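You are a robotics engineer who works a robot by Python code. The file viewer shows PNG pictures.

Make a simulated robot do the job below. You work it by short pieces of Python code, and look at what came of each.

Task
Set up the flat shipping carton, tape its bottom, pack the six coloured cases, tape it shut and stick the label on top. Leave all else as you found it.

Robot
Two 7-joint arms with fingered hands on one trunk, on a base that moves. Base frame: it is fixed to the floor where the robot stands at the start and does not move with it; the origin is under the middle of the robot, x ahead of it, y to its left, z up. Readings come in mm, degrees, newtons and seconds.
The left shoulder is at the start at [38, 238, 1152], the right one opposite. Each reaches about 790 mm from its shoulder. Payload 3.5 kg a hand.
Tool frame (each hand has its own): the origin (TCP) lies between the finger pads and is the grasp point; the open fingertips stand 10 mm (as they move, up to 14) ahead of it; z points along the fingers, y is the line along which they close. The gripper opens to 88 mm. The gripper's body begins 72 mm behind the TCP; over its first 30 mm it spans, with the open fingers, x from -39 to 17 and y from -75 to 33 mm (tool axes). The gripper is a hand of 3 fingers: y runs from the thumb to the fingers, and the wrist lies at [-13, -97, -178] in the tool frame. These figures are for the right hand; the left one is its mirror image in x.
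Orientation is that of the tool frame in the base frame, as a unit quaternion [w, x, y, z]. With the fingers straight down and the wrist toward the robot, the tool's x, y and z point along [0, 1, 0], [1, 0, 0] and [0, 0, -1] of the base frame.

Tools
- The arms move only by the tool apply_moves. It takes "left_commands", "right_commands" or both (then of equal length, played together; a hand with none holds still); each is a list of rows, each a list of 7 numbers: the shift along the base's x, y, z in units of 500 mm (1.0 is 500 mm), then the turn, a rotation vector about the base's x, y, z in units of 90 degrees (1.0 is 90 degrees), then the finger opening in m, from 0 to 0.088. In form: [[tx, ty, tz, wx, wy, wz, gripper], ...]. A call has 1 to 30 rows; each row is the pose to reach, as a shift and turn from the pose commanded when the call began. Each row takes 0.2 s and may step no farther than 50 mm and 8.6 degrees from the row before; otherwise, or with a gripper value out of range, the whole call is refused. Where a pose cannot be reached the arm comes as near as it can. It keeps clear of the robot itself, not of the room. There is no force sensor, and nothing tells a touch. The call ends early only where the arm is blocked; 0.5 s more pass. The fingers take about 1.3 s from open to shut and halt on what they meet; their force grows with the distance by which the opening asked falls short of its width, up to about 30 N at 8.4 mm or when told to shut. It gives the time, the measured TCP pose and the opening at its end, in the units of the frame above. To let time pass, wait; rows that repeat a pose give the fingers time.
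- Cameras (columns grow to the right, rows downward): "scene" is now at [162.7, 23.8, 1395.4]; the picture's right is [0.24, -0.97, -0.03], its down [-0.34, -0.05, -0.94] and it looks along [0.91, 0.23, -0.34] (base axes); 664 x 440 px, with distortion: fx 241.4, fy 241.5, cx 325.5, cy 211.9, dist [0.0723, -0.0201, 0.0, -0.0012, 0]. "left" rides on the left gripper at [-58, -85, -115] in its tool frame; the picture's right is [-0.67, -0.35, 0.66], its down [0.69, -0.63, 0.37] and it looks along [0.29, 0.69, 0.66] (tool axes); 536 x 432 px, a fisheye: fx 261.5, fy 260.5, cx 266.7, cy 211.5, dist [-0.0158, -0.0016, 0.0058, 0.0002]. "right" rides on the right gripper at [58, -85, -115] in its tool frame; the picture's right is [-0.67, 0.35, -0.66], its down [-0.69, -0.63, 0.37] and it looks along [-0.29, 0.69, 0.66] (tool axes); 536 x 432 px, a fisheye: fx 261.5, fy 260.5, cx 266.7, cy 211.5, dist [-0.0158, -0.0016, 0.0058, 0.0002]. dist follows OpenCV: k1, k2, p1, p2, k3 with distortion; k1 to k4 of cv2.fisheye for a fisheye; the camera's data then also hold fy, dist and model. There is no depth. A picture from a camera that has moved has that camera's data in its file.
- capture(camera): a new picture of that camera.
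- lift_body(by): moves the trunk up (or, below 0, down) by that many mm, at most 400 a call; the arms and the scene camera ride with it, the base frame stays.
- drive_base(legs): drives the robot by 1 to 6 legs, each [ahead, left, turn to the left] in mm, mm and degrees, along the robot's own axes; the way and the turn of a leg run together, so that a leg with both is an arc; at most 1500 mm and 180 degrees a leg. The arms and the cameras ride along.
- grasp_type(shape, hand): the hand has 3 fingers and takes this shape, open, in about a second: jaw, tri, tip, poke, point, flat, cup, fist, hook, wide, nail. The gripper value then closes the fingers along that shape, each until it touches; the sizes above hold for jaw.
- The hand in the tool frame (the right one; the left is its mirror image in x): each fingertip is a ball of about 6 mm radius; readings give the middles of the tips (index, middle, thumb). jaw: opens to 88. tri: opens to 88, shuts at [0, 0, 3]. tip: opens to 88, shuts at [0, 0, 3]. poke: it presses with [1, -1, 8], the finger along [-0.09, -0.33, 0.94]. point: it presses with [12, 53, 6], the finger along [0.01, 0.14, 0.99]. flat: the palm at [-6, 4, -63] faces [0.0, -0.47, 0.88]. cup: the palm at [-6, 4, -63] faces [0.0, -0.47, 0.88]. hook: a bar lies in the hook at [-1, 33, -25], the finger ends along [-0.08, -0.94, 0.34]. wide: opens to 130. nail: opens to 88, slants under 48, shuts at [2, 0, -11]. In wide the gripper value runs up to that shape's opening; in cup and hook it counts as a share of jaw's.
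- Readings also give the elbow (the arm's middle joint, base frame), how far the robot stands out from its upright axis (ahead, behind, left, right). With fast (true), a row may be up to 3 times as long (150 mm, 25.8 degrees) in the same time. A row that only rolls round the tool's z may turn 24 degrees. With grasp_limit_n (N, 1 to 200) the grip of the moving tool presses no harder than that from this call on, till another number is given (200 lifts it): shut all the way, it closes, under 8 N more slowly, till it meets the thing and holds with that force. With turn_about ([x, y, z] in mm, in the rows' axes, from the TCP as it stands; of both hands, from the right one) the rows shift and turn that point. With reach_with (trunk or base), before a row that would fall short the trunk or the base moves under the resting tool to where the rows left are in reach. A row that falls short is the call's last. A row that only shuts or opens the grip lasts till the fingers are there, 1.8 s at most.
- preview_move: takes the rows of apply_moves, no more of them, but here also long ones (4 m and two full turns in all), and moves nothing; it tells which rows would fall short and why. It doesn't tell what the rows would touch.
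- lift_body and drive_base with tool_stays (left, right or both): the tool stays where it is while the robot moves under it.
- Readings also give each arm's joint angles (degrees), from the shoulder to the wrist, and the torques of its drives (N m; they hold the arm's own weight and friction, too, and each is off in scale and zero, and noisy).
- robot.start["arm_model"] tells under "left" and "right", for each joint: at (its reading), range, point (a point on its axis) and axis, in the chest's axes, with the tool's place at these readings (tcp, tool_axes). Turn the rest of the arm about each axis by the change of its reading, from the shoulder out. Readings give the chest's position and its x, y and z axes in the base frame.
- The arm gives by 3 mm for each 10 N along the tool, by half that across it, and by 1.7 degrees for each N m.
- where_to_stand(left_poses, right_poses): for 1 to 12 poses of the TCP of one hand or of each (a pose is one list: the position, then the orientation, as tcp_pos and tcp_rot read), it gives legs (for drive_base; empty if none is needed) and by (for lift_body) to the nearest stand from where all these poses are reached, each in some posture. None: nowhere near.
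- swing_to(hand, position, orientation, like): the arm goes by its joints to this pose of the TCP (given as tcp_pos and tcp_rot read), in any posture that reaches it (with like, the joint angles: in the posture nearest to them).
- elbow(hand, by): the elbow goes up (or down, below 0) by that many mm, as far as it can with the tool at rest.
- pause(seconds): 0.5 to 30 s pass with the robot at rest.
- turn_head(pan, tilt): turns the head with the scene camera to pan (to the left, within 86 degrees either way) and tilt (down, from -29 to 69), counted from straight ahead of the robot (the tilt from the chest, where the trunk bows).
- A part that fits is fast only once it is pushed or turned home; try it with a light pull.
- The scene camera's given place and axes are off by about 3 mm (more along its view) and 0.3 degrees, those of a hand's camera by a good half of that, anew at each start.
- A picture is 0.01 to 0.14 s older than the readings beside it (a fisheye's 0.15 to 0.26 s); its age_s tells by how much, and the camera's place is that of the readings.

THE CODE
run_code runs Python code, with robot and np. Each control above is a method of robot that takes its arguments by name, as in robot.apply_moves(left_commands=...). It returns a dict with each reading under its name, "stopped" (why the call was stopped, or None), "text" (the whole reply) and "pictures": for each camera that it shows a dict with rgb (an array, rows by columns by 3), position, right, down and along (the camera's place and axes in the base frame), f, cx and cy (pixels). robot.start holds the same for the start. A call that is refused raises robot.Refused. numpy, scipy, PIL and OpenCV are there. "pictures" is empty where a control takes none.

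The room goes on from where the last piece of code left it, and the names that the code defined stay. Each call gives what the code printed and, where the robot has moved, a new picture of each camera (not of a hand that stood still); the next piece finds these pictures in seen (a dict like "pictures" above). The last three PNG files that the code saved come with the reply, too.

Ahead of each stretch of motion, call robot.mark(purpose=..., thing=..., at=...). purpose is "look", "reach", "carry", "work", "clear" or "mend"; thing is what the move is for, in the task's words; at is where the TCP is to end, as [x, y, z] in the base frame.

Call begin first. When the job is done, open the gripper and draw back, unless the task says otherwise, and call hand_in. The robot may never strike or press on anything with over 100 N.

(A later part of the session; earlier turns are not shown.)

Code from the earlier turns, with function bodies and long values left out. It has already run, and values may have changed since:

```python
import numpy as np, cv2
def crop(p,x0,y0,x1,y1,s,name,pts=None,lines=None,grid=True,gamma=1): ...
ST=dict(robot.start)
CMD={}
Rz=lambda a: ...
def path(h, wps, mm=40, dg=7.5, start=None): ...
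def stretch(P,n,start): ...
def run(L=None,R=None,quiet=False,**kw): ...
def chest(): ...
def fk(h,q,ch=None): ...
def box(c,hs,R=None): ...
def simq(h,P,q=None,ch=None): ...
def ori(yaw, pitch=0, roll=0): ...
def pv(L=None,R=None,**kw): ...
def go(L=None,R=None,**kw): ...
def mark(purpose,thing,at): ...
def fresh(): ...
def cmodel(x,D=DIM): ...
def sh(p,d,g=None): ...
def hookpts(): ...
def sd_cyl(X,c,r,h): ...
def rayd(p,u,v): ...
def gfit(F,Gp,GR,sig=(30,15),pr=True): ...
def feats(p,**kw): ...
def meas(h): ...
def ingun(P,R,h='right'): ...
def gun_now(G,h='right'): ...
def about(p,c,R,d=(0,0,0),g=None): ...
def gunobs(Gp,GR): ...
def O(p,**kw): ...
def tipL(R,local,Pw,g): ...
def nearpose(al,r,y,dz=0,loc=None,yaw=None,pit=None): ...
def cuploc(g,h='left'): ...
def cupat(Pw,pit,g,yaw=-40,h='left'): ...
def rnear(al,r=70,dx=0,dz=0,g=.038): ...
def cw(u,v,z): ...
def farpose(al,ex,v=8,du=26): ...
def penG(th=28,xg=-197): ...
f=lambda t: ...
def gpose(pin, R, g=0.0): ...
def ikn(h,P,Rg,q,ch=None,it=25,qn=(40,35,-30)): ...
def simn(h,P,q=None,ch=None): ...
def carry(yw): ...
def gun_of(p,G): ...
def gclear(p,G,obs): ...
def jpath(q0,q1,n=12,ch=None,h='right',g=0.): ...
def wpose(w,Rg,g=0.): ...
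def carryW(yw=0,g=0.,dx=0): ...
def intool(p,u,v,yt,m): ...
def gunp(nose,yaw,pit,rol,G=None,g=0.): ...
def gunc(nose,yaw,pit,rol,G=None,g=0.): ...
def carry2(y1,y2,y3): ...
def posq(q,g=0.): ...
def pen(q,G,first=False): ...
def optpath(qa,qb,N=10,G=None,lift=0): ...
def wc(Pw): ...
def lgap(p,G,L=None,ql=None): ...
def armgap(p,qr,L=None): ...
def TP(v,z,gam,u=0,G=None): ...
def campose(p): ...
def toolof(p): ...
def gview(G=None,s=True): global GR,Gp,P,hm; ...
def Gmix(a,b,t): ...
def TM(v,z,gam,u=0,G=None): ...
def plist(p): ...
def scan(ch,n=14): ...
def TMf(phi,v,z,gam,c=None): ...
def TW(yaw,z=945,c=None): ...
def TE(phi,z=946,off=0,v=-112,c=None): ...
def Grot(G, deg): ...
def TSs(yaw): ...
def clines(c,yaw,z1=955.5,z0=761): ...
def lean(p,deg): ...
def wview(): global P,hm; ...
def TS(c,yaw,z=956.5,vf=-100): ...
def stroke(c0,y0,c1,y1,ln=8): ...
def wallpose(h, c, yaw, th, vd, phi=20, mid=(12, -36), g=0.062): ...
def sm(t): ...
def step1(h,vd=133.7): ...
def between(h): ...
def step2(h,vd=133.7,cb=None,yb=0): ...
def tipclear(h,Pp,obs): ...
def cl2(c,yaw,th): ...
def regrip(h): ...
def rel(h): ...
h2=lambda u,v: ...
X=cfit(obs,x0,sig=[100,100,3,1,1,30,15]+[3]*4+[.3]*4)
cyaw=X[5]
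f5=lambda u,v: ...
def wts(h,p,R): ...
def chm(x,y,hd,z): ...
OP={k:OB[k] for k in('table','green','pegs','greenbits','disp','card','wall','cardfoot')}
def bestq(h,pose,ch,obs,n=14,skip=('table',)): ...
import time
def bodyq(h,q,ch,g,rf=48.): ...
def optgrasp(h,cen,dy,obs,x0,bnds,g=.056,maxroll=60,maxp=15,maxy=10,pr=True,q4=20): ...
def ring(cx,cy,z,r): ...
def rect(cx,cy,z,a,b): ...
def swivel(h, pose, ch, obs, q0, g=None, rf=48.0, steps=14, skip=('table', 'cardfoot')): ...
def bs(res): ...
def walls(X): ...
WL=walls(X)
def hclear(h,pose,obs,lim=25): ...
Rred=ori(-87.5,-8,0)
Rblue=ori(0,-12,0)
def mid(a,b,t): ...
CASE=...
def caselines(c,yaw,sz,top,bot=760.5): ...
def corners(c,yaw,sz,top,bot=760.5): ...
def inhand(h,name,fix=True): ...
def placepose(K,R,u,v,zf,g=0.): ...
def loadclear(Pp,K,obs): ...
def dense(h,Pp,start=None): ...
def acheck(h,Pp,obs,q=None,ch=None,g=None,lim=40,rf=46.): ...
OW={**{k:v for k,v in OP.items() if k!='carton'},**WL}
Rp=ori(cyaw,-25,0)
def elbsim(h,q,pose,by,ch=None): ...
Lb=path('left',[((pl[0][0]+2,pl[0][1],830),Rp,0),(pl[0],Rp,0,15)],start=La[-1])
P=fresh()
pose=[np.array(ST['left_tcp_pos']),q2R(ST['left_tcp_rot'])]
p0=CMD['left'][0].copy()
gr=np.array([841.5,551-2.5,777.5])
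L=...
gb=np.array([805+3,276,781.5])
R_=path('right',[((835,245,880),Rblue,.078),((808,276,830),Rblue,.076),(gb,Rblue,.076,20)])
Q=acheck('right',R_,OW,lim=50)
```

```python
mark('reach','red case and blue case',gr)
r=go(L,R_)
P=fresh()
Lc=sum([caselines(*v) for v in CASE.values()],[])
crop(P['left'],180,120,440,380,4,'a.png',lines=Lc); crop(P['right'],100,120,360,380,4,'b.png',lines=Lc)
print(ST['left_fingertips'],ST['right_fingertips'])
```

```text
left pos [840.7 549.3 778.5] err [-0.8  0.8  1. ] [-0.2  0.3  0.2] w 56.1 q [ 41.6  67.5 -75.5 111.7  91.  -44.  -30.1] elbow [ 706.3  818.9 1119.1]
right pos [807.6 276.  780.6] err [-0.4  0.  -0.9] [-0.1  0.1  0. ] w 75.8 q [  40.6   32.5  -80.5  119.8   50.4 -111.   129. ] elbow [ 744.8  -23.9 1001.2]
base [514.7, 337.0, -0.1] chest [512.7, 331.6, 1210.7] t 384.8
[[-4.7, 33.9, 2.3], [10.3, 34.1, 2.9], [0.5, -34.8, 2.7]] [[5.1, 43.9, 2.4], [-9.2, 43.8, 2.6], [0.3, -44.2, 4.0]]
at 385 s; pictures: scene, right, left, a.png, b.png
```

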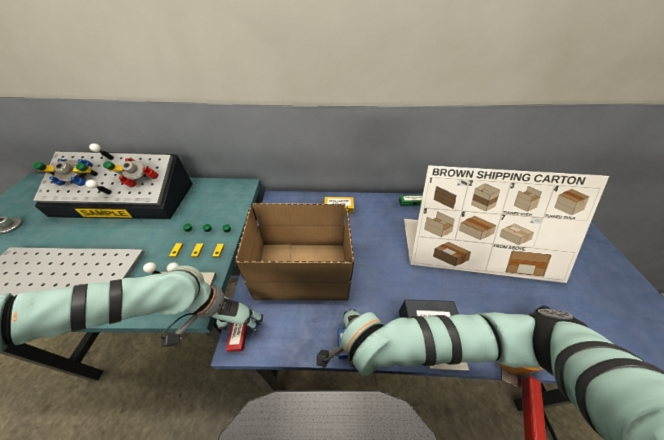

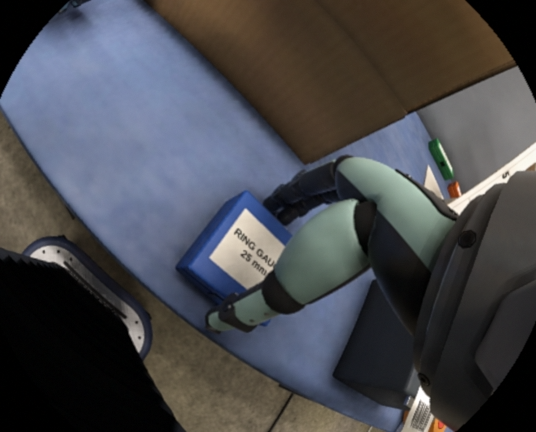

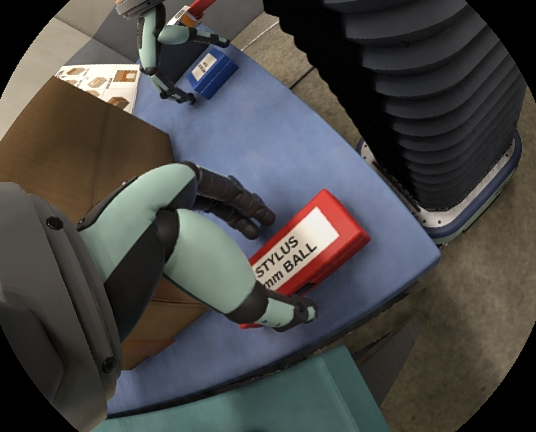

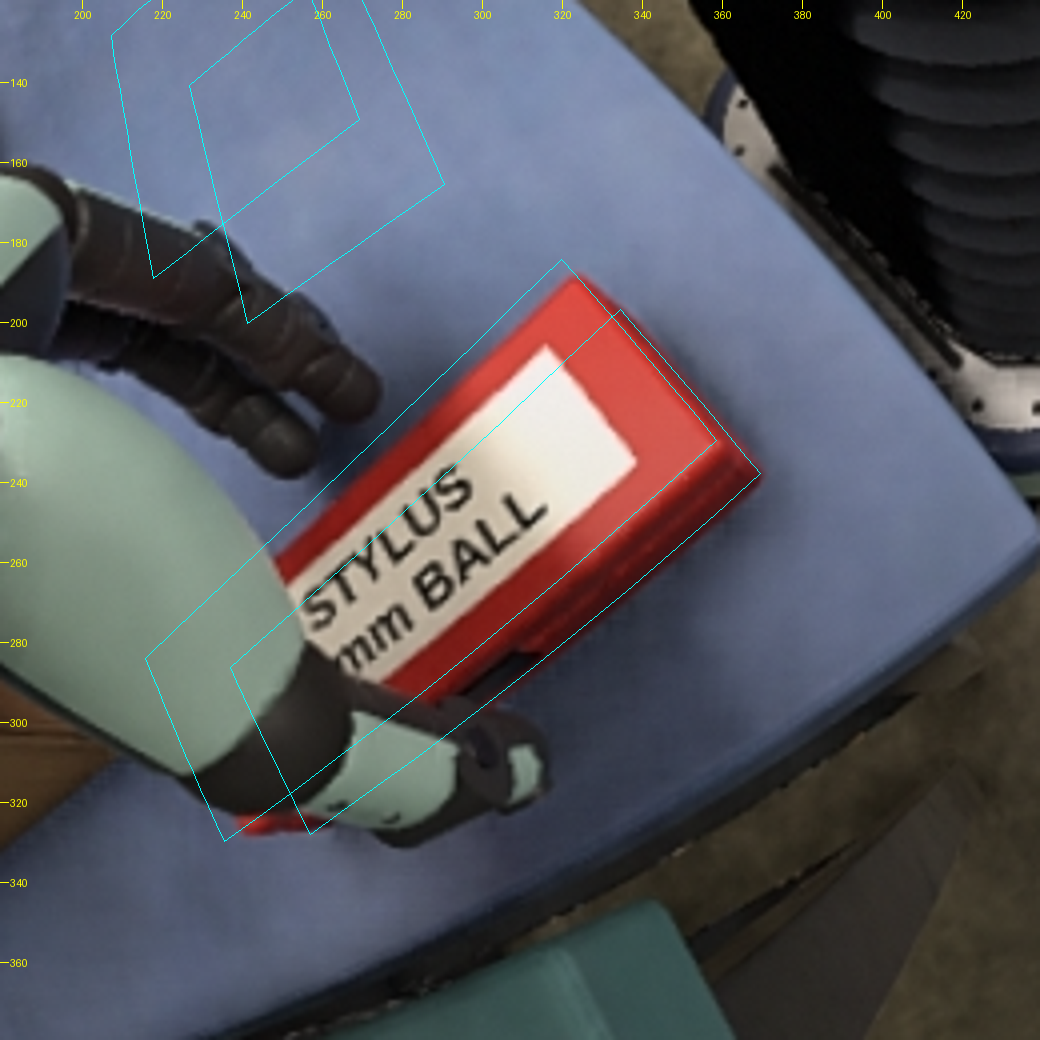

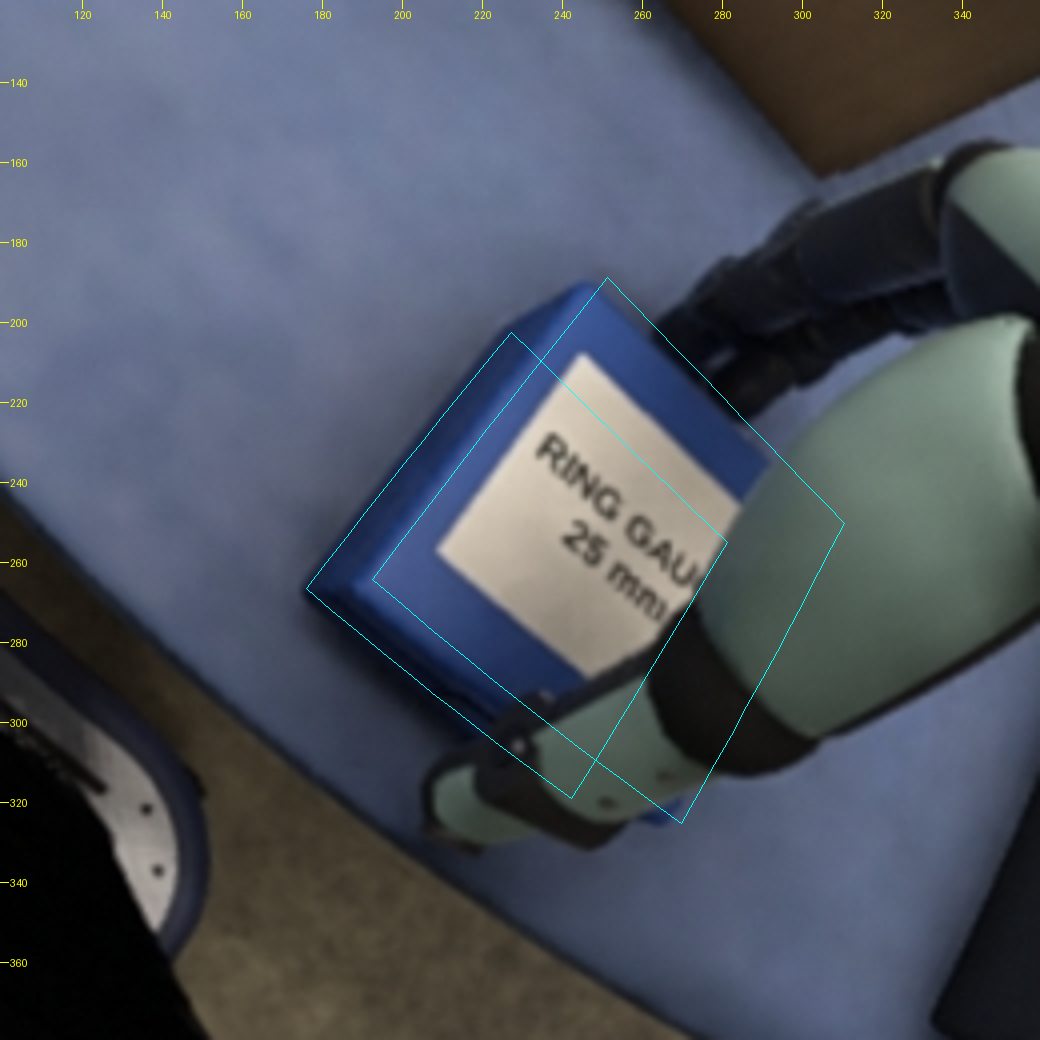

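```python
r=run([sh(CMD['left'],0,0.0)],[sh(CMD['right'],0,0.0)],grasp_limit_n=15); print(ST['left_fingertips'],ST['right_fingertips'])
CASE['red'][2]=(97,33)
Kr=inhand('left','red'); Kb=inhand('right','blue'); print(Kr.mean(0),Kb.mean(0))
Rp=ori(cyaw,-12,0); pl=placepose(Kr,Rp,28,58,767.5); print(pl[0],wc(pl[0]))
La=path('left',[((842,549,830),Rred,0),((843,549,900),ori(-84,-8),0),((850,545,985),ori(-65,-10),0),((935,495,1010),ori(-28,-12),0),((pl[0][0]-3,pl[0][1],990),Rp,0)])
Lb=path('left',[((pl[0][0],pl[0][1],830),Rp,0),(pl[0],Rp,0,15)],start=La[-1])
Q=acheck('left',La+Lb,OW,g=.042); print(loadclear(La+Lb,Kr,WL))
Ra=path('right',[((810,274,830),Rblue,0),((840,235,915),ori(0,-15),0),((900,205,960),ori(0,-18),0)])
Q=acheck('right',Ra,OW,g=.056); print(loadclear(Ra,Kb,OW))
```

```text
left pos [839.1 548.1 779.8] err [-2.4 -0.4  2.3] [-0.1  0.   0.1] w 31.2 q [ 41.6  67.5 -75.4 111.8  90.9 -44.  -30. ] elbow [ 706.3  818.9 1119.1]
right pos [807.5 275.7 780.9] err [-0.5 -0.3 -0.6] [-0.1 -0.1  0. ] w 55.8 q [  40.6   32.5  -80.5  119.9   50.3 -111.1  129. ] elbow [ 744.8  -23.9 1001.2]
base [514.7, 337.0, -0.1] chest [512.2, 331.4, 1210.8] t 386.7
[[-4.8, 20.2, 3.1], [9.2, 20.6, 2.3], [-0.3, -23.2, 1.9]] [[4.2, 30.2, 3.3], [-9.1, 29.3, 3.2], [-0.2, -36.6, 3.0]]
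[ 2.5 -0.5  8.7] [ 0.3 -2.9  5.9]
[1038.1  457.6  787.8] [ 30.3  55.5 787.8]
left n 24 err 0.001 margin 8 qend [ 64.  38. -83.  81.  64. -65.  88.] elb [ 824.  680. 1103.] {'table': (12, 'mid', 23), 'green': (32, 'thumb', 0), 'pegs': (29, 'ring', 0), 'Nf': (12, 'fore', 23), 'Fw': (4, 'index', 20), 'Ff': (4, 'index', 19), 'Lw': (37, 'ring', 23), 'Lf': (12, 'fore', 23)}
{'Nw': 23, 'Nf': 20, 'Lw': 21, 'Lf': 20}
right n 8 err 0.0 margin 10 qend [  56.   49.  -53.  126.   96. -121.  119.] elb [ 790.  -81. 1110.] {'table': (29, 'mid', 0), 'Nw': (33, 'index', 2), 'Nf': (25, 'index', 3), 'Rw': (36, 'index', 2), 'Rf': (24, 'index', 4)}
{'table': 25, 'Nf': 29, 'Rf': 27}
at 387 s; pictures: scene, right, left
```

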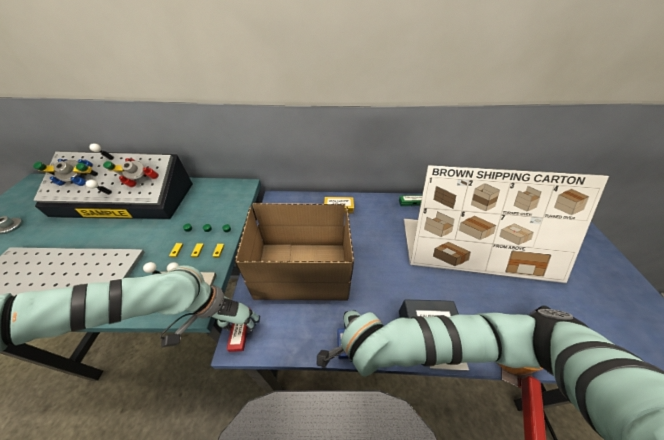

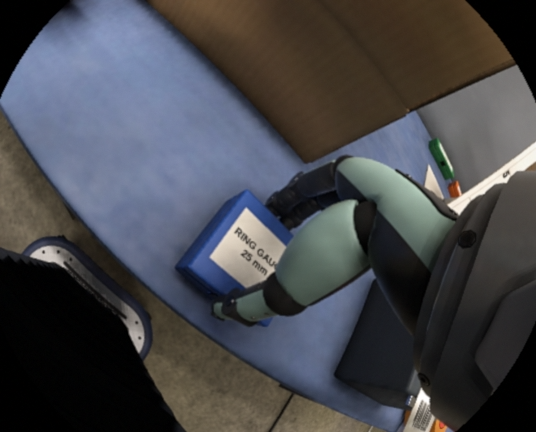

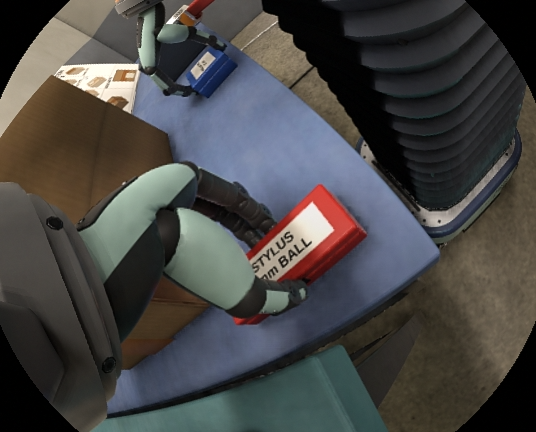

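```python
def inhand(h,name,fix=True):
    p,R=CMD[h][0],CMD[h][1]; K=R.inv().apply(corners(*CASE[name])-p)
    if fix:
        f=np.array(ST[h+'_fingertips']); yc=((f[0,1]+f[1,1])/2+f[2,1])/2; zc=f[:,2].mean()
        n=R.inv().apply(Rz(CASE[name][1]).apply([1,0,0] if CASE[name][2][0]<=CASE[name][2][1] else [0,1,0])); n*=np.sign(n[1])
        K+=n*((np.array([0,yc,zc])-K.mean(0))@n)
    return K
Kr=inhand('left','red'); Kb=inhand('right','blue')
pl=placepose(Kr,Rp,26,58,767.5); print(pl[0])
hov=np.array([pl[0][0]-3,pl[0][1],975])
La=path('left',[((842,549,830),Rred,0),((843,549,900),ori(-84,-8),0),((850,545,985),ori(-65,-10),0),((935,495,1010),ori(-28,-12),0),(hov+[-3,0,10],Rp,0),(hov,Rp,0,6)])
print(loadclear(La,Kr,WL))
mark('carry','red case',pl[0])
r=go(La,Ra); print(ST['left_fingertips'],ST['right_fingertips'])
P=fresh()
def cl_(h,K):
    W=CMD[h][0]+CMD[h][1].apply(K); return [W[[0,1,2,3,0]],W[[4,5,6,7,4]]]
PK={'black':[cw(-32,56,0)[:2],cyaw,(47,74),793.5,767]}
crop(P['left'],180,100,480,400,4,'a.png',lines=cl_('left',Kr)+caselines(*PK['black'])+cmodel(X)[1])
```

```text
[1036.   460.1  785.5]
{'Nw': 25, 'Nf': 23, 'Lw': 26, 'Lf': 22}
left pos [1031.9  460.7  974.9] err [-1.1  0.6 -0.1] [ 0.  -0.2  0.1] w 30.6 q [ 81.5  52.5 -77.7 102.2  88.1 -85.   95.7] elbow [ 831.1  721.3 1216.8]
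right pos [898.8 204.4 960. ] err [-1.2 -0.6  0. ] [0.2 0.1 0.3] w 56.0 q [  56.5   50.4  -53.8  127.5   96.1 -120.5  119.7] elbow [ 788.2  -86.3 1116.4]
base [514.7, 337.0, -0.1] chest [513.1, 330.4, 1209.6] t 390.8
[[-4.8, 20.2, 3.1], [9.2, 20.6, 2.3], [-0.3, -23.2, 1.9]] [[5.1, 30.2, 3.3], [-9.3, 29.8, 4.2], [-0.2, -36.6, 3.0]]
at 391 s; pictures: scene, right, left, a.png
```

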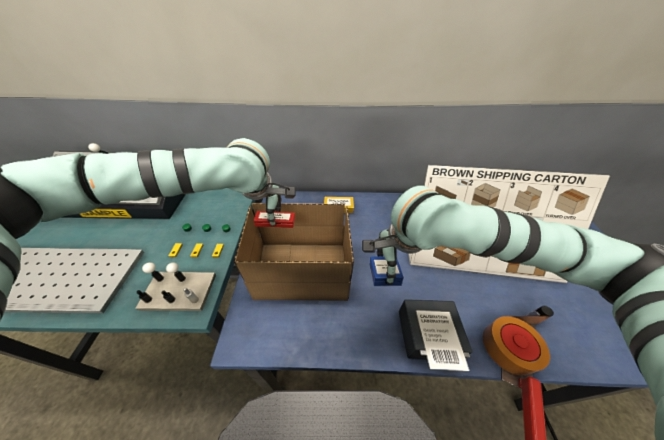

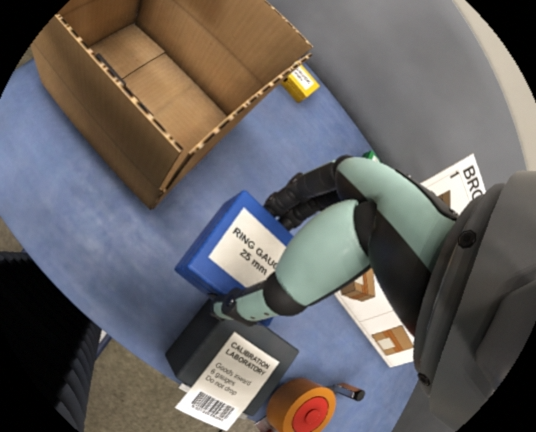

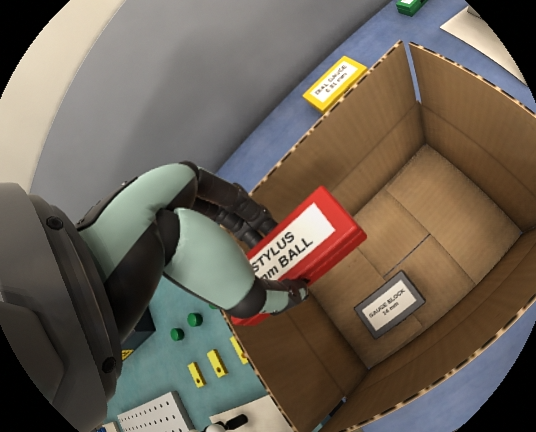

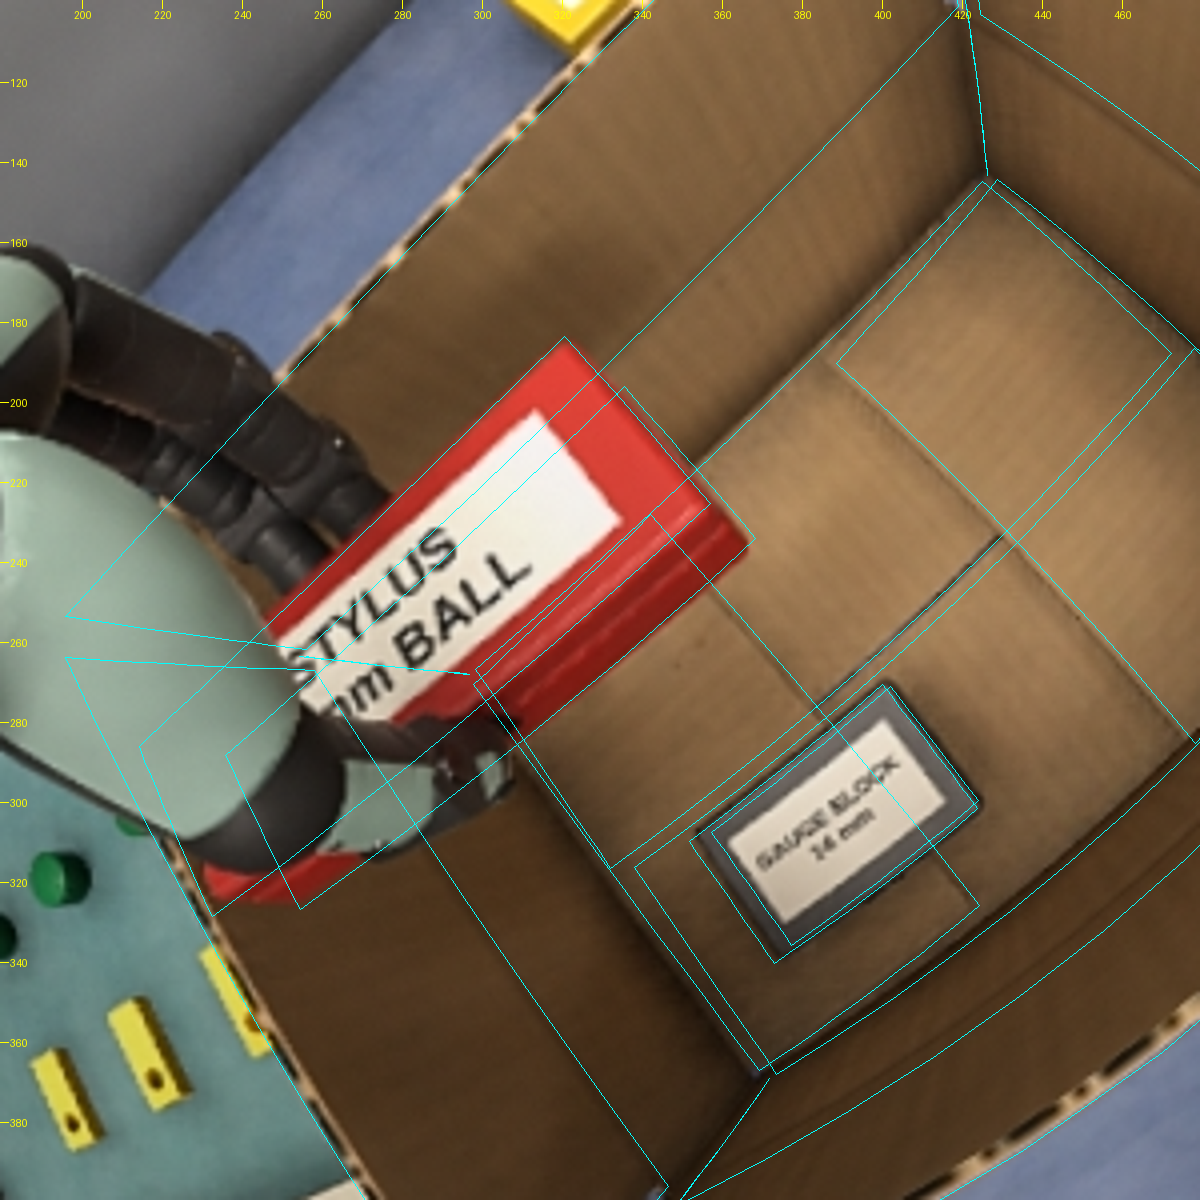

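```python
pl=placepose(Kr,Rp,27,58,767.3)
Lb=path('left',[((pl[0][0]-1,pl[0][1],830),Rp,0),(pl[0],Rp,0,15)])
acheck('left',Lb,OW,g=.042)
r=go(Lb)
r=run([sh(CMD['left'],[0,0,-.5],.042)]); print(ST['left_fingertips'])
PK['red']=[cw(27,58,0)[:2],cyaw,(33,97),788.5,767]; PK['black'][0]=cw(-30.5,56,0)[:2]
p0=CMD['left'][0].copy()
Lo=path('left',[(p0+[0,0,3],Rp,.044),(p0+[0,0,45],Rp,.044),(p0+[-3,0,190],Rp,.044),((1010,560,1030),ori(0,-5),.06)])
Q=acheck('left',Lo,OW)
Rq=ori(cyaw,-22,0); plb=placepose(Kb,Rq,-27,40,794.3); print(plb[0])
Rb=path('right',[((930,250,1005),ori(0,-20),0),((975,390,1005),Rq,0),((plb[0][0]+2,plb[0][1]-3,985),Rq,0)])
Rc=path('right',[((plb[0][0]+1,plb[0][1],855),Rq,0),(plb[0],Rq,0,15)],start=Rb[-1])
Q=acheck('right',Rb+Rc,OW,g=.064); print(loadclear(Rb+Rc,Kb,WL)); print([fk('right',q)[2][3].round() for q in Q[::3]])
```

```text
left n 7 err 0.001 margin 45 qend [ 64.  38. -83.  81.  63. -65.  88.] elb [ 823.  682. 1101.] {'table': (10, 'mid', 6), 'Nf': (10, 'fore', 6), 'Fw': (5, 'mid', 6), 'Ff': (6, 'index', 2), 'Lw': (34, 'ring', 6), 'Lf': (9, 'fore', 6)}
left pos [1036.9  460.6  786.2] err [-0.1  0.6  0.9] [ 0.  -0.1 -0. ] w 30.3 q [ 64.1  38.6 -83.3  82.3  63.  -65.6  89.6] elbow [ 825.7  684.  1104.9]
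base [514.7, 337.0, -0.1] chest [512.8, 331.2, 1210.4] t 392.7
left pos [1037.2  458.2  784.1] err [ 0.2 -1.8 -0.7] [ 0.1 -0.1 -0. ] w 41.6 q [ 63.9  38.4 -83.4  82.   62.9 -65.5  89.6] elbow [ 824.8  685.1 1103.5]
base [514.7, 337.0, -0.1] chest [512.8, 331.6, 1211.1] t 393.8
[[-4.9, 26.1, 2.5], [8.5, 26.2, 2.2], [-0.6, -28.1, 2.0]]
left n 10 err 0.0 margin 28 qend [ 79.  74. -73. 116.  86. -80.  90.] elb [ 758.  801. 1252.] {'table': (12, 'mid', 0), 'Nf': (12, 'fore', 0), 'Fw': (4, 'mid', 2), 'Ff': (5, 'index', 3), 'Lw': (35, 'ring', 0), 'Lf': (11, 'fore', 0)}
[985.5 443.2 819.1]
right n 15 err 0.001 margin 20 qend [ 68.  -3. -66.  51.  71. -91.  95.] elb [ 817.  189. 1076.] {'table': (35, 'mid', 14), 'Nw': (25, 'thumb', 14), 'Nf': (10, 'cam', 14), 'Lf': (13, 'cam', 14), 'Rf': (31, 'mid', 2)}
{'Nw': 33, 'Nf': 18, 'Rf': 16}
[array([ 814.,  -59., 1130.]), array([ 857.,   34., 1150.]), array([ 861.,  137., 1150.]), array([ 842.,  169., 1114.]), array([ 824.,  182., 1083.])]
at 394 s; pictures: scene, left
```

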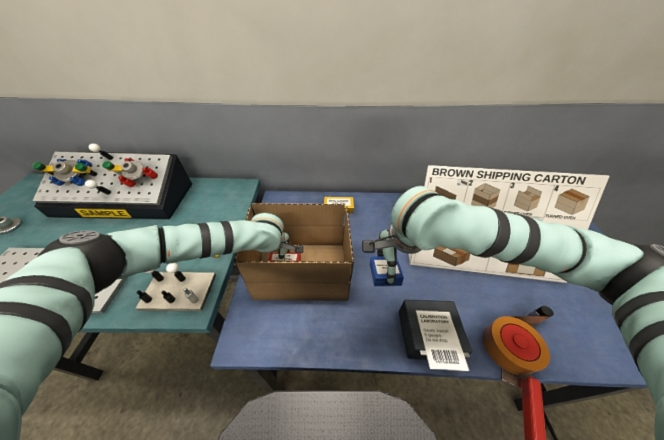

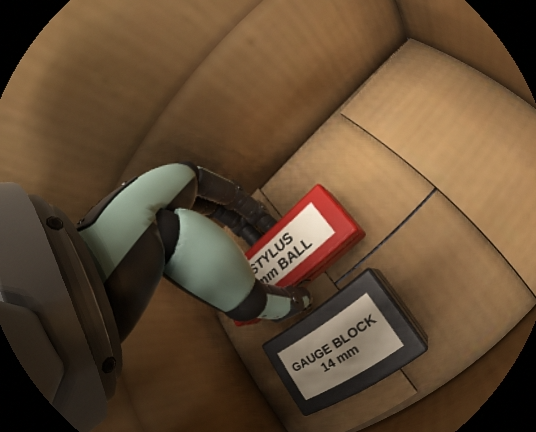

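```python
def gap2(L,R_,qL=None,qR=None,ch=None):
    ch=ch or chest(); n=max(len(L),len(R_)); L=stretch(L,n,CMD['left']); R_=stretch(R_,n,CMD['right'])
    QL,_=simq('left',L,qL,ch); QR,_=simq('right',R_,qR,ch); out=[]
    for a,b,pa,pb in zip(QL,QR,L,R_):
        _,_,A,ra,_=bodyq('left',a,ch,max(pa[2],.05)); _,_,B,rb,_=bodyq('right',b,ch,max(pb[2],.05))
        out.append(int((np.linalg.norm(A[:,None]-B[None],axis=2)-ra[:,None]-rb[None]).min()))
    return out
Lo=path('left',[(p0+[0,0,3],Rp,.044),(p0+[0,0,45],Rp,.044),(p0+[-3,0,190],Rp,.044),((1040,560,1030),ori(0,-8),.05),((1050,650,1040),ori(0,-8),.055)])
Rb=path('right',[((920,225,1000),ori(0,-20),0,15),((945,290,1010),ori(0,-21),0,25),((980,410,1005),Rq,0),((plb[0][0]+2,plb[0][1],985),Rq,0)])
acheck('left',Lo,OW); print(len(Rb),gap2(Lo,Rb)); print(loadclear(Rb,Kb,WL)); print(pv(Lo,Rb))
```

```text
left n 13 err 0.0 margin 38 qend [ 76.  79. -70. 100.  96. -73.  64.] elb [ 737.  816. 1254.] {'table': (12, 'mid', 0), 'Nf': (12, 'fore', 0), 'Fw': (4, 'mid', 2), 'Ff': (5, 'index', 3), 'Lw': (35, 'ring', 0), 'Lf': (11, 'fore', 0)}
12 [161, 153, 146, 138, 120, 89, 56, 53, 49, 49, 49, 50, 55]
{'Nf': 28, 'Rf': 27}
every row is in reach
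left fingertips at the last pose, as now bent (base frame): [[1075.0, 645.0, 1033.0], [1075.0, 659.0, 1033.0], [1022.0, 650.0, 1042.0]]
right fingertips at the last pose, as now bent (base frame): [[1013.0, 448.0, 970.0], [1013.0, 435.0, 970.0], [951.0, 444.0, 996.0]]
at 394 s; pictures: scene
```

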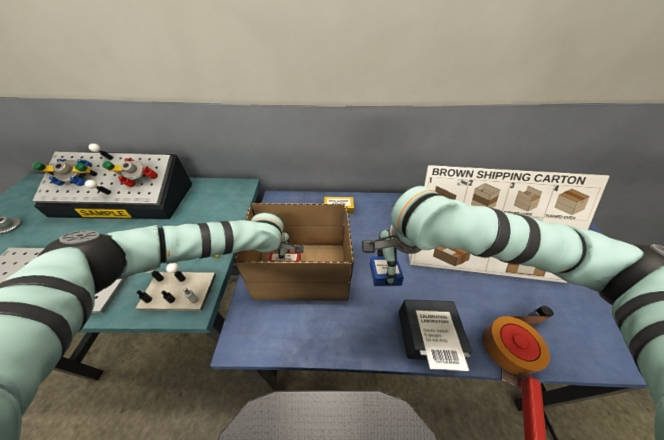

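```python
Rb=Rb+path('right',[((plb[0][0]+2,plb[0][1],975),Rq,0,10)],start=Rb[-1])
mark('carry','blue case',plb[0])
r=go(Lo,Rb)
P=fresh()
crop(P['right'],80,100,380,400,4,'a.png',lines=cl_('right',Kb)+caselines(*PK['black'])+caselines(*PK['red'])+cmodel(X)[1])
acheck('right',path('right',[((plb[0][0]+1,plb[0][1],855),Rq,0),(plb[0],Rq,0,15)]),OW,g=.064);
```

```text
left pos [1052.2  651.  1041.7] err [2.2 1.  1.7] [-0.2  0.2  0.1] w 53.7 q [ 76.   79.1 -69.5 101.   96.9 -74.2  65. ] elbow [ 737.   817.7 1255.9]
right pos [986.  443.4 976.8] err [-1.5  0.2  1.8] [-0.3  0.1  0.2] w 52.0 q [  81.     6.1  -59.4   69.7   93.3 -116.1  112.1] elbow [ 857.3  164.7 1147.7]
base [514.7, 337.0, -0.1] chest [514.5, 333.3, 1210.7] t 396.9
right n 7 err 0.001 margin 21 qend [ 68.  -2. -67.  52.  71. -91.  96.] elb [ 821.  187. 1076.] {'table': (35, 'mid', 6), 'Nw': (25, 'thumb', 6), 'Nf': (10, 'cam', 6), 'Lf': (13, 'cam', 6)}
at 397 s; pictures: scene, right, left, a.png
```

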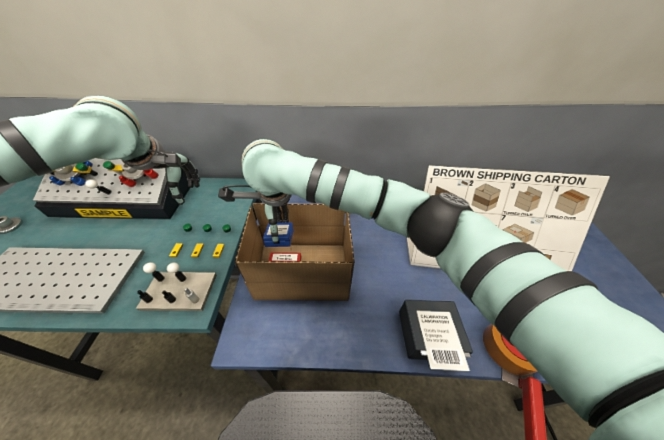

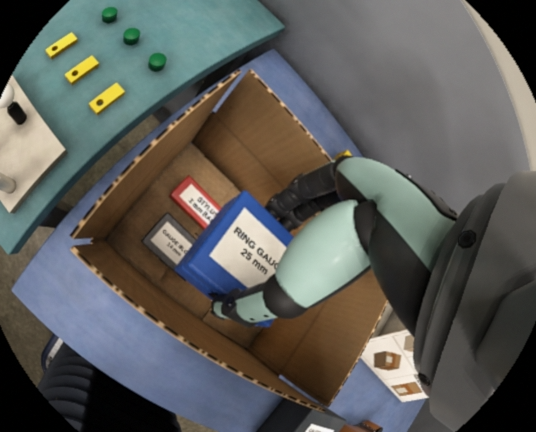

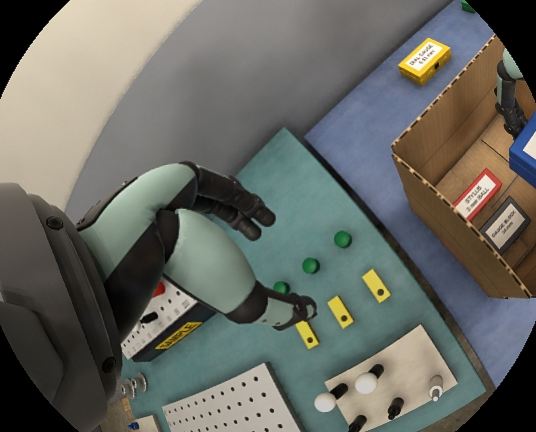

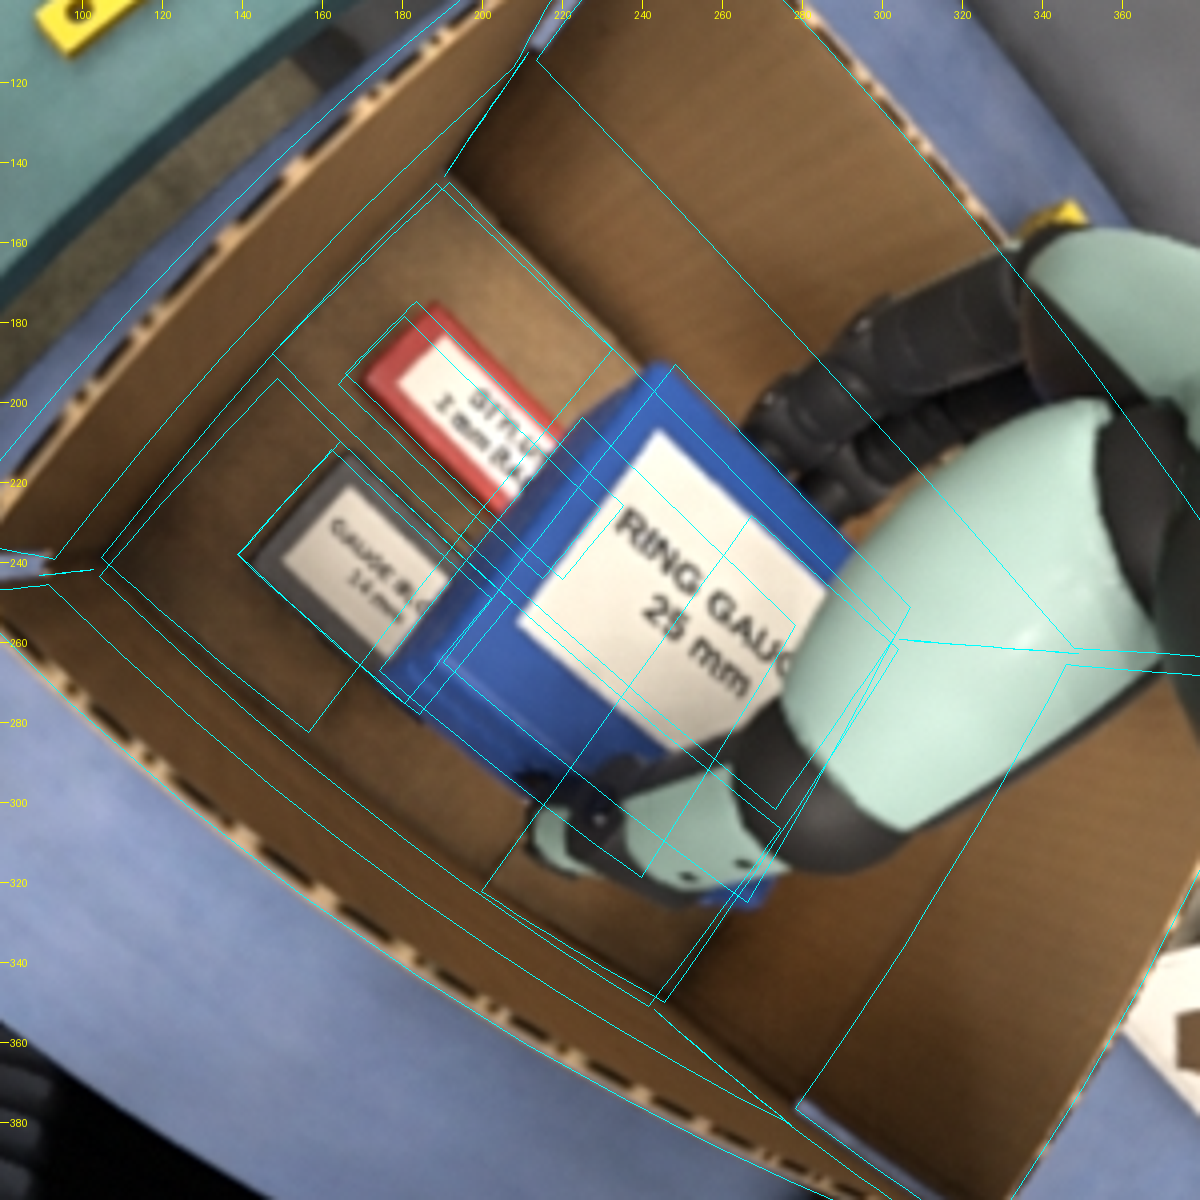

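```python
plb=placepose(Kb,Rq,-28,42,792.8)
r=go(R=path('right',[((plb[0][0]+1,plb[0][1],855),Rq,0),(plb[0],Rq,0,15)]))
r=run(R=[sh(CMD['right'],[0,0,-.5],.068)]); print(ST['right_fingertips'])
PK['blue']=[cw(-28,42,0)[:2],cyaw,(55,55),824.5,793.5]
# plan the turned stand
for st in((535,280,-65,1100),(525,280,-70,1090),(530,260,-65,1090),(535,300,-60,1090)):
    ch=chm(*st); print(st,fk('left',np.zeros(7),ch)[2][1].round())
    qo=[57,60,-90,41,96,18,70]
    for nm,p,R,ob in(('orange',(1290,-100,776),ori(-8,-3,-52),OP),('green',(1302,8,776),ori(-3,-10,-20),OP),('green pl',cw(-27,-55,787),ori(cyaw,-25,-18),OW),('or pl',cw(27,-38,787),ori(cyaw,-12,-30),OW),('yel pl',cw(0,-45,818),ori(cyaw,-16,-5),OW)):
        r=swivel('left',[np.array(p,float),R,.045],ch,ob,qo if ob is OP else [40,120,-70,130,80,-60,120],steps=10); print('  ',nm,bs(r))
```

```text
right pos [983.9 445.9 817.6] err [-0.6  0.7  0. ] [-0.3 -0.1  0.1] w 52.2 q [ 69.4  -1.5 -69.2  53.1  72.9 -90.4  96.9] elbow [ 821.1  186.5 1082.3]
base [514.7, 337.0, -0.1] chest [513.8, 332.7, 1209.1] t 398.7
right pos [983.9 445.6 817. ] err [-0.6  0.4 -0.1] [-0.1 -0.1  0.1] w 67.1 q [ 70.   -1.3 -70.8  52.9  73.9 -89.1  97. ] elbow [ 822.9  184.7 1082.1]
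base [514.7, 337.0, -0.1] chest [515.0, 333.5, 1210.7] t 400.8
[[5.2, 40.5, 2.8], [-9.6, 40.2, 2.8], [-0.2, -41.4, 1.7]]
(535, 280, -65, 1100) [ 776.  322. 1094.]
   orange (26, 'card', 'fore', 51, array([ 64.,  69., -93.,  53.,  99.,   8.,  75.]), array([1071.,  240., 1045.]))
   green (41, 'card', 'fore', 61, array([ 57.,  80., -72.,  63.,  91., -40.,  85.]), array([1082.,  295., 1074.]))
   green pl (1, 'Nf', 'wrist', 3, array([  70.,  144., -140.,  140.,   -1.,  -13.,  143.]), array([ 930.,  526., 1241.]))
   or pl None
   yel pl None
(525, 280, -70, 1090) [ 769.  298. 1084.]
   orange (26, 'card', 'fore', 55, array([ 54.,  77., -80.,  57.,  95.,   6.,  76.]), array([1069.,  243., 1039.]))
   green (39, 'card', 'fore', 59, array([ 46.,  88., -63.,  65.,  94., -38.,  82.]), array([1075.,  288., 1075.]))
   green pl None
   or pl None
   yel pl None
(530, 260, -65, 1090) [ 772.  300. 1084.]
   orange (28, 'card', 'fore', 56, array([ 60.,  74., -84.,  58., 105.,   6.,  65.]), array([1073.,  246., 1039.]))
   green (40, 'card', 'fore', 62, array([ 55.,  85., -70.,  67.,  92., -39.,  83.]), array([1079.,  292., 1074.]))
   green pl None
   or pl None
   yel pl None
(535, 300, -60, 1090) [ 773.  361. 1084.]
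   orange (4, 'carton', 'upper', 3, array([ 67.,  59., -84.,  43., 161.,  -2.,  10.]), array([1058.,  254., 1013.]))
   green (40, 'card', 'fore', 54, array([ 75.,  72., -92.,  56.,  99., -38.,  82.]), array([1077.,  290., 1075.]))
   green pl None
   or pl None
   yel pl None
at 401 s; pictures: scene, right
```

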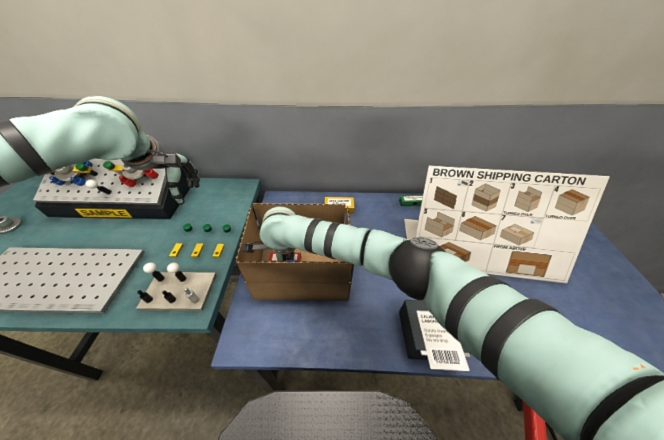

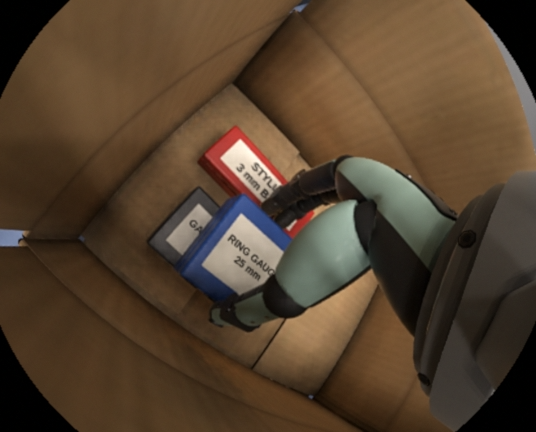

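```python
for st in((540,290,-35,1090),(540,290,-45,1100),(540,260,-35,1090),(545,240,-30,1090),(540,260,-45,1120)):
    ch=chm(*st); print(st,fk('left',np.zeros(7),ch)[2][1].round())
    qo=[57,60,-90,41,96,18,70]
    for nm,p,R,ob in(('green',(1302,8,776),ori(-5,-6,-22),OP),('green',(1302,12,776),ori(-8,0,-32),OP),('yellow',(1274,286,777),ori(0,-8,0),OP),('green pl',cw(-27,-55,787),ori(cyaw,-25,-18),OW),('green hov',cw(-27,-55,990),ori(cyaw,-25,-18),OW),('or pl',cw(27,-38,787),ori(cyaw,-12,-30),OW)):
        r=swivel('left',[np.array(p,float),R,.045],ch,ob,qo if ob is OP else [70,80,-90,120,80,-50,110],steps=7); print('  ',nm,bs(r))
```

```text
(540, 290, -35, 1090) [ 730.  445. 1084.]
   green None
   green (0, 'carton', 'fore', 3, array([  89.,   25., -128.,   19.,  161.,  -21.,   36.]), array([ 999.,  281., 1021.]))
   yellow (37, 'carton', 'fore', 21, array([ 101.,   67., -126.,   77.,   90.,  -42.,   92.]), array([1043.,  458., 1145.]))
   green pl (1, 'Nf', 'wrist', 3, array([ 111.,  103., -144.,  139.,   50.,  -38.,  124.]), array([ 958.,  628., 1177.]))
   green hov None
   or pl (-2, 'Lf', 'fore', 3, array([ 104.,  109., -144.,  134.,    3.,  -27.,  155.]), array([ 934.,  653., 1169.]))
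(540, 290, -45, 1100) [ 752.  412. 1094.]
   green (36, 'card', 'fore', 33, array([  87.,   43., -113.,   35.,  119.,  -30.,   67.]), array([1038.,  272., 1064.]))
   green (34, 'carton', 'fore', 14, array([  93.,   46., -133.,   48.,  100.,   -3.,   91.]), array([1046.,  283., 1088.]))
   yellow (41, 'carton', 'fore', 21, array([  96.,   82., -126.,   85.,   81.,  -41.,   98.]), array([1056.,  454., 1158.]))
   green pl None
   green hov None
   or pl (3, 'Lf', 'fore', 3, array([  88.,  122., -139.,  135.,  -16.,  -25.,  169.]), array([ 936.,  628., 1187.]))
(540, 260, -35, 1090) [ 730.  415. 1084.]
   green None
   green (19, 'carton', 'fore', 13, array([  94.,   34., -130.,   38.,  151.,  -10.,   41.]), array([1023.,  282., 1061.]))
   yellow (37, 'carton', 'fore', 21, array([ 101.,   71., -126.,   80.,   88.,  -41.,   90.]), array([1039.,  450., 1148.]))
   green pl (1, 'Nf', 'wrist', 4, array([ 110.,  112., -143.,  139.,   55.,  -37.,  111.]), array([ 924.,  630., 1170.]))
   green hov None
   or pl (3, 'Lf', 'fore', 3, array([ 17., 115., -59., 134.,  -9., -22., 169.]), array([ 922.,  626., 1186.]))
(545, 240, -30, 1090) [ 720.  411. 1084.]
   green None
   green (14, 'carton', 'fore', 13, array([  93.,   29., -126.,   33.,  151.,  -14.,   38.]), array([1013.,  281., 1049.]))
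   yellow (35, 'carton', 'fore', 22, array([ 101.,   66., -125.,   77.,   90.,  -40.,   87.]), array([1032.,  446., 1144.]))
   green pl (1, 'Nf', 'wrist', 3, array([ 112.,  106., -144.,  137.,   56.,  -35.,  109.]), array([ 919.,  624., 1175.]))
   green hov (51, 'Nf', 'thumb', 4, array([ 44., 143., -39., 140., 142., -46.,  61.]), array([ 785.,  607., 1303.]))
   or pl (0, 'Lf', 'fore', 12, array([ 41., 111., -78., 132.,   6., -19., 148.]), array([ 900.,  640., 1169.]))
(540, 260, -45, 1120) [ 748.  386. 1115.]
   green (36, 'card', 'fore', 36, array([  81.,   46., -102.,   38.,  107.,  -30.,   70.]), array([1042.,  272., 1069.]))
   green (43, 'carton', 'fore', 13, array([  89.,   47., -134.,   49.,  135.,    1.,   54.]), array([1045.,  269., 1100.]))
   yellow (42, 'carton', 'fore', 21, array([  91.,   82., -126.,   83.,   79.,  -36.,   96.]), array([1052.,  436., 1169.]))
   green pl (1, 'Nf', 'wrist', 3, array([  95.,  120., -144.,  138.,   36.,  -29.,  120.]), array([ 939.,  598., 1201.]))
   green hov None
   or pl None
at 401 s; pictures: none, as the robot has not moved
```

```python
def cbox(c,yaw,sz,top,bot=760.5): return box((c[0],c[1],(top+bot)/2),(sz[0]/2,sz[1]/2,(top-bot)/2),Rz(yaw))
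OW2={**OW,**{'p'+k:cbox(*v) for k,v in PK.items()}}
for st in((530,265,-65,1095),(525,250,-62,1095),(525,250,-68,1110)):
    ch=chm(*st); print(st,fk('left',np.zeros(7),ch)[2][1].round())
    qo=[57,60,-90,41,96,18,70]
    for nm,p,R,ob in(('orange',(1290,-100,776),ori(-8,-3,-52),OP),('green',(1302,8,776),ori(-3,-8,-12),OP),('yellow',(1274,286,777),ori(0,-8,0),OP),('green pl',cw(14,-21,785),ori(cyaw-90,-10,0),OW2),('green hov',cw(14,-21,990),ori(cyaw-90,-10,0),OW2),('or pl',cw(15,-72,787),ori(cyaw-90,-5,0),OW2),('or hov',cw(15,-72,990),ori(cyaw-90,-5,0),OW2)):
        r=swivel('left',[np.array(p,float),R,.04],ch,ob,qo if ob is OP else [70,110,-90,120,90,-30,-10],steps=7); print('  ',nm,None if not r else max(r,key=lambda a:min(a[0]*4,a[3])))
```

```text
(530, 265, -65, 1095) [ 771.  306. 1089.]
   orange (26, 'card', 'fore', 54, array([ 63.,  72., -91.,  56.,  97.,   8.,  76.]), array([1071.,  239., 1045.]))
   green (17, 'card', 'fore', 63, array([ 64.,  82., -81.,  65.,  89., -46.,  90.]), array([1078.,  270., 1085.]))
   yellow (43, 'carton', 'fore', 34, array([ 53., 113., -98.,  93.,  77., -27.,  92.]), array([1043.,  402., 1182.]))
   green pl None
   green hov None
   or pl None
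   or hov None
(525, 250, -62, 1095) [ 764.  303. 1089.]
   orange (25, 'card', 'fore', 51, array([ 64.,  69., -89.,  53.,  81.,   7.,  90.]), array([1064.,  239., 1039.]))
   green (16, 'card', 'fore', 61, array([ 67.,  79., -82.,  63.,  90., -46.,  87.]), array([1072.,  267., 1081.]))
   yellow (40, 'carton', 'fore', 36, array([  65.,  111., -107.,   91.,   79.,  -29.,   88.]), array([1036.,  406., 1174.]))
   green pl None
   green hov None
   or pl (2, 'Rw', 'mid', 3, array([  83.,  144., -136.,  125.,  155.,  -24.,  -90.]), array([ 914.,  526., 1207.]))
   or hov None
(525, 250, -68, 1110) [ 767.  282. 1105.]
   orange (21, 'card', 'fore', 53, array([ 55.,  75., -87.,  55.,  86.,  12.,  85.]), array([1066.,  226., 1053.]))
   green (13, 'card', 'fore', 62, array([ 59.,  85., -82.,  65.,  90., -40.,  88.]), array([1073.,  254., 1102.]))
   yellow (44, 'carton', 'fore', 34, array([  58.,  113., -112.,   90.,   74.,  -19.,   92.]), array([1042.,  368., 1194.]))
   green pl None
   green hov None
   or pl (2, 'Rw', 'mid', 9, array([  65.,  136., -138.,  122.,   22.,   26.,   20.]), array([ 964.,  452., 1248.]))
   or hov None
at 401 s; pictures: none, as the robot has not moved
```

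```python
t0=time.time()
def sc_(r,pl=False):
    if not r: return None
    a=max(r,key=(lambda a:min(a[0]*4+4,a[3])) if pl else (lambda a:min(a[0],a[3]*2))); return (a[0],a[1][:4],a[3],int(a[4][3]))
for st in((520,215,-45,1050),(520,215,-55,1050),(520,240,-55,1050),(520,240,-62,1060),(520,240,-42,1060),(520,215,-40,1040)):
    ch=chm(*st); qo=[67,60,-90,51,96,8,70]; out=[]
    for nm,p,R,ob in(('or',(1290,-98,776),ori(-9,0,-54),OP),('gr',(1302,10,776),ori(-5,-6,-25),OP),('colg',cw(14,-21,785),ori(cyaw-90,-10,0),OW2),('colo',cw(15,-72,787),ori(cyaw-90,-5,0),OW2),('hov',cw(15,-50,990),ori(cyaw-90,-5,0),OW2)):
        r=swivel('left',[np.array(p,float),R,.04],ch,ob,qo if ob is OP else [70,100,-100,120,90,-30,-10],steps=5); out.append((nm,sc_(r,ob is not OP)))
    print(st,fk('left',np.zeros(7),ch)[2][1].round(),out)
print(time.time()-t0)
```

```text
(520, 215, -45, 1050) [ 741.  328. 1042.] [('or', (-15, 'cart', 12, 51)), ('gr', (44, 'wall', 26, 62)), ('colg', (-2, 'pred', 3, 124)), ('colo', (2, 'Rw', 12, 128)), ('hov', None)]
(520, 215, -55, 1050) [ 757.  288. 1042.] [('or', (27, 'card', 39, 65)), ('gr', (44, 'wall', 22, 73)), ('colg', None), ('colo', None), ('hov', None)]
(520, 240, -55, 1050) [ 757.  313. 1042.] [('or', (27, 'card', 37, 60)), ('gr', (44, 'wall', 30, 70)), ('colg', None), ('colo', (2, 'Rw', 4, 129)), ('hov', None)]
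(520, 240, -62, 1060) [ 763.  285. 1053.] [('or', (28, 'card', 48, 65)), ('gr', (44, 'wall', 22, 73)), ('colg', None), ('colo', None), ('hov', None)]
(520, 240, -42, 1060) [ 733.  366. 1053.] [('or', (-22, 'cart', 5, 30)), ('gr', (41, 'cart', 25, 50)), ('colg', (-2, 'pred', 10, 125)), ('colo', (2, 'Rw', 16, 127)), ('hov', (55, 'Rf', 5, 126))]
(520, 215, -40, 1040) [ 732.  345. 1032.] [('or', (-22, 'cart', 2, 45)), ('gr', (43, 'cart', 22, 57)), ('colg', (-2, 'pred', 6, 125)), ('colo', (3, 'Rw', 16, 128)), ('hov', (55, 'Rf', 5, 123))]
2.178250312805176
at 401 s; pictures: none, as the robot has not moved
```

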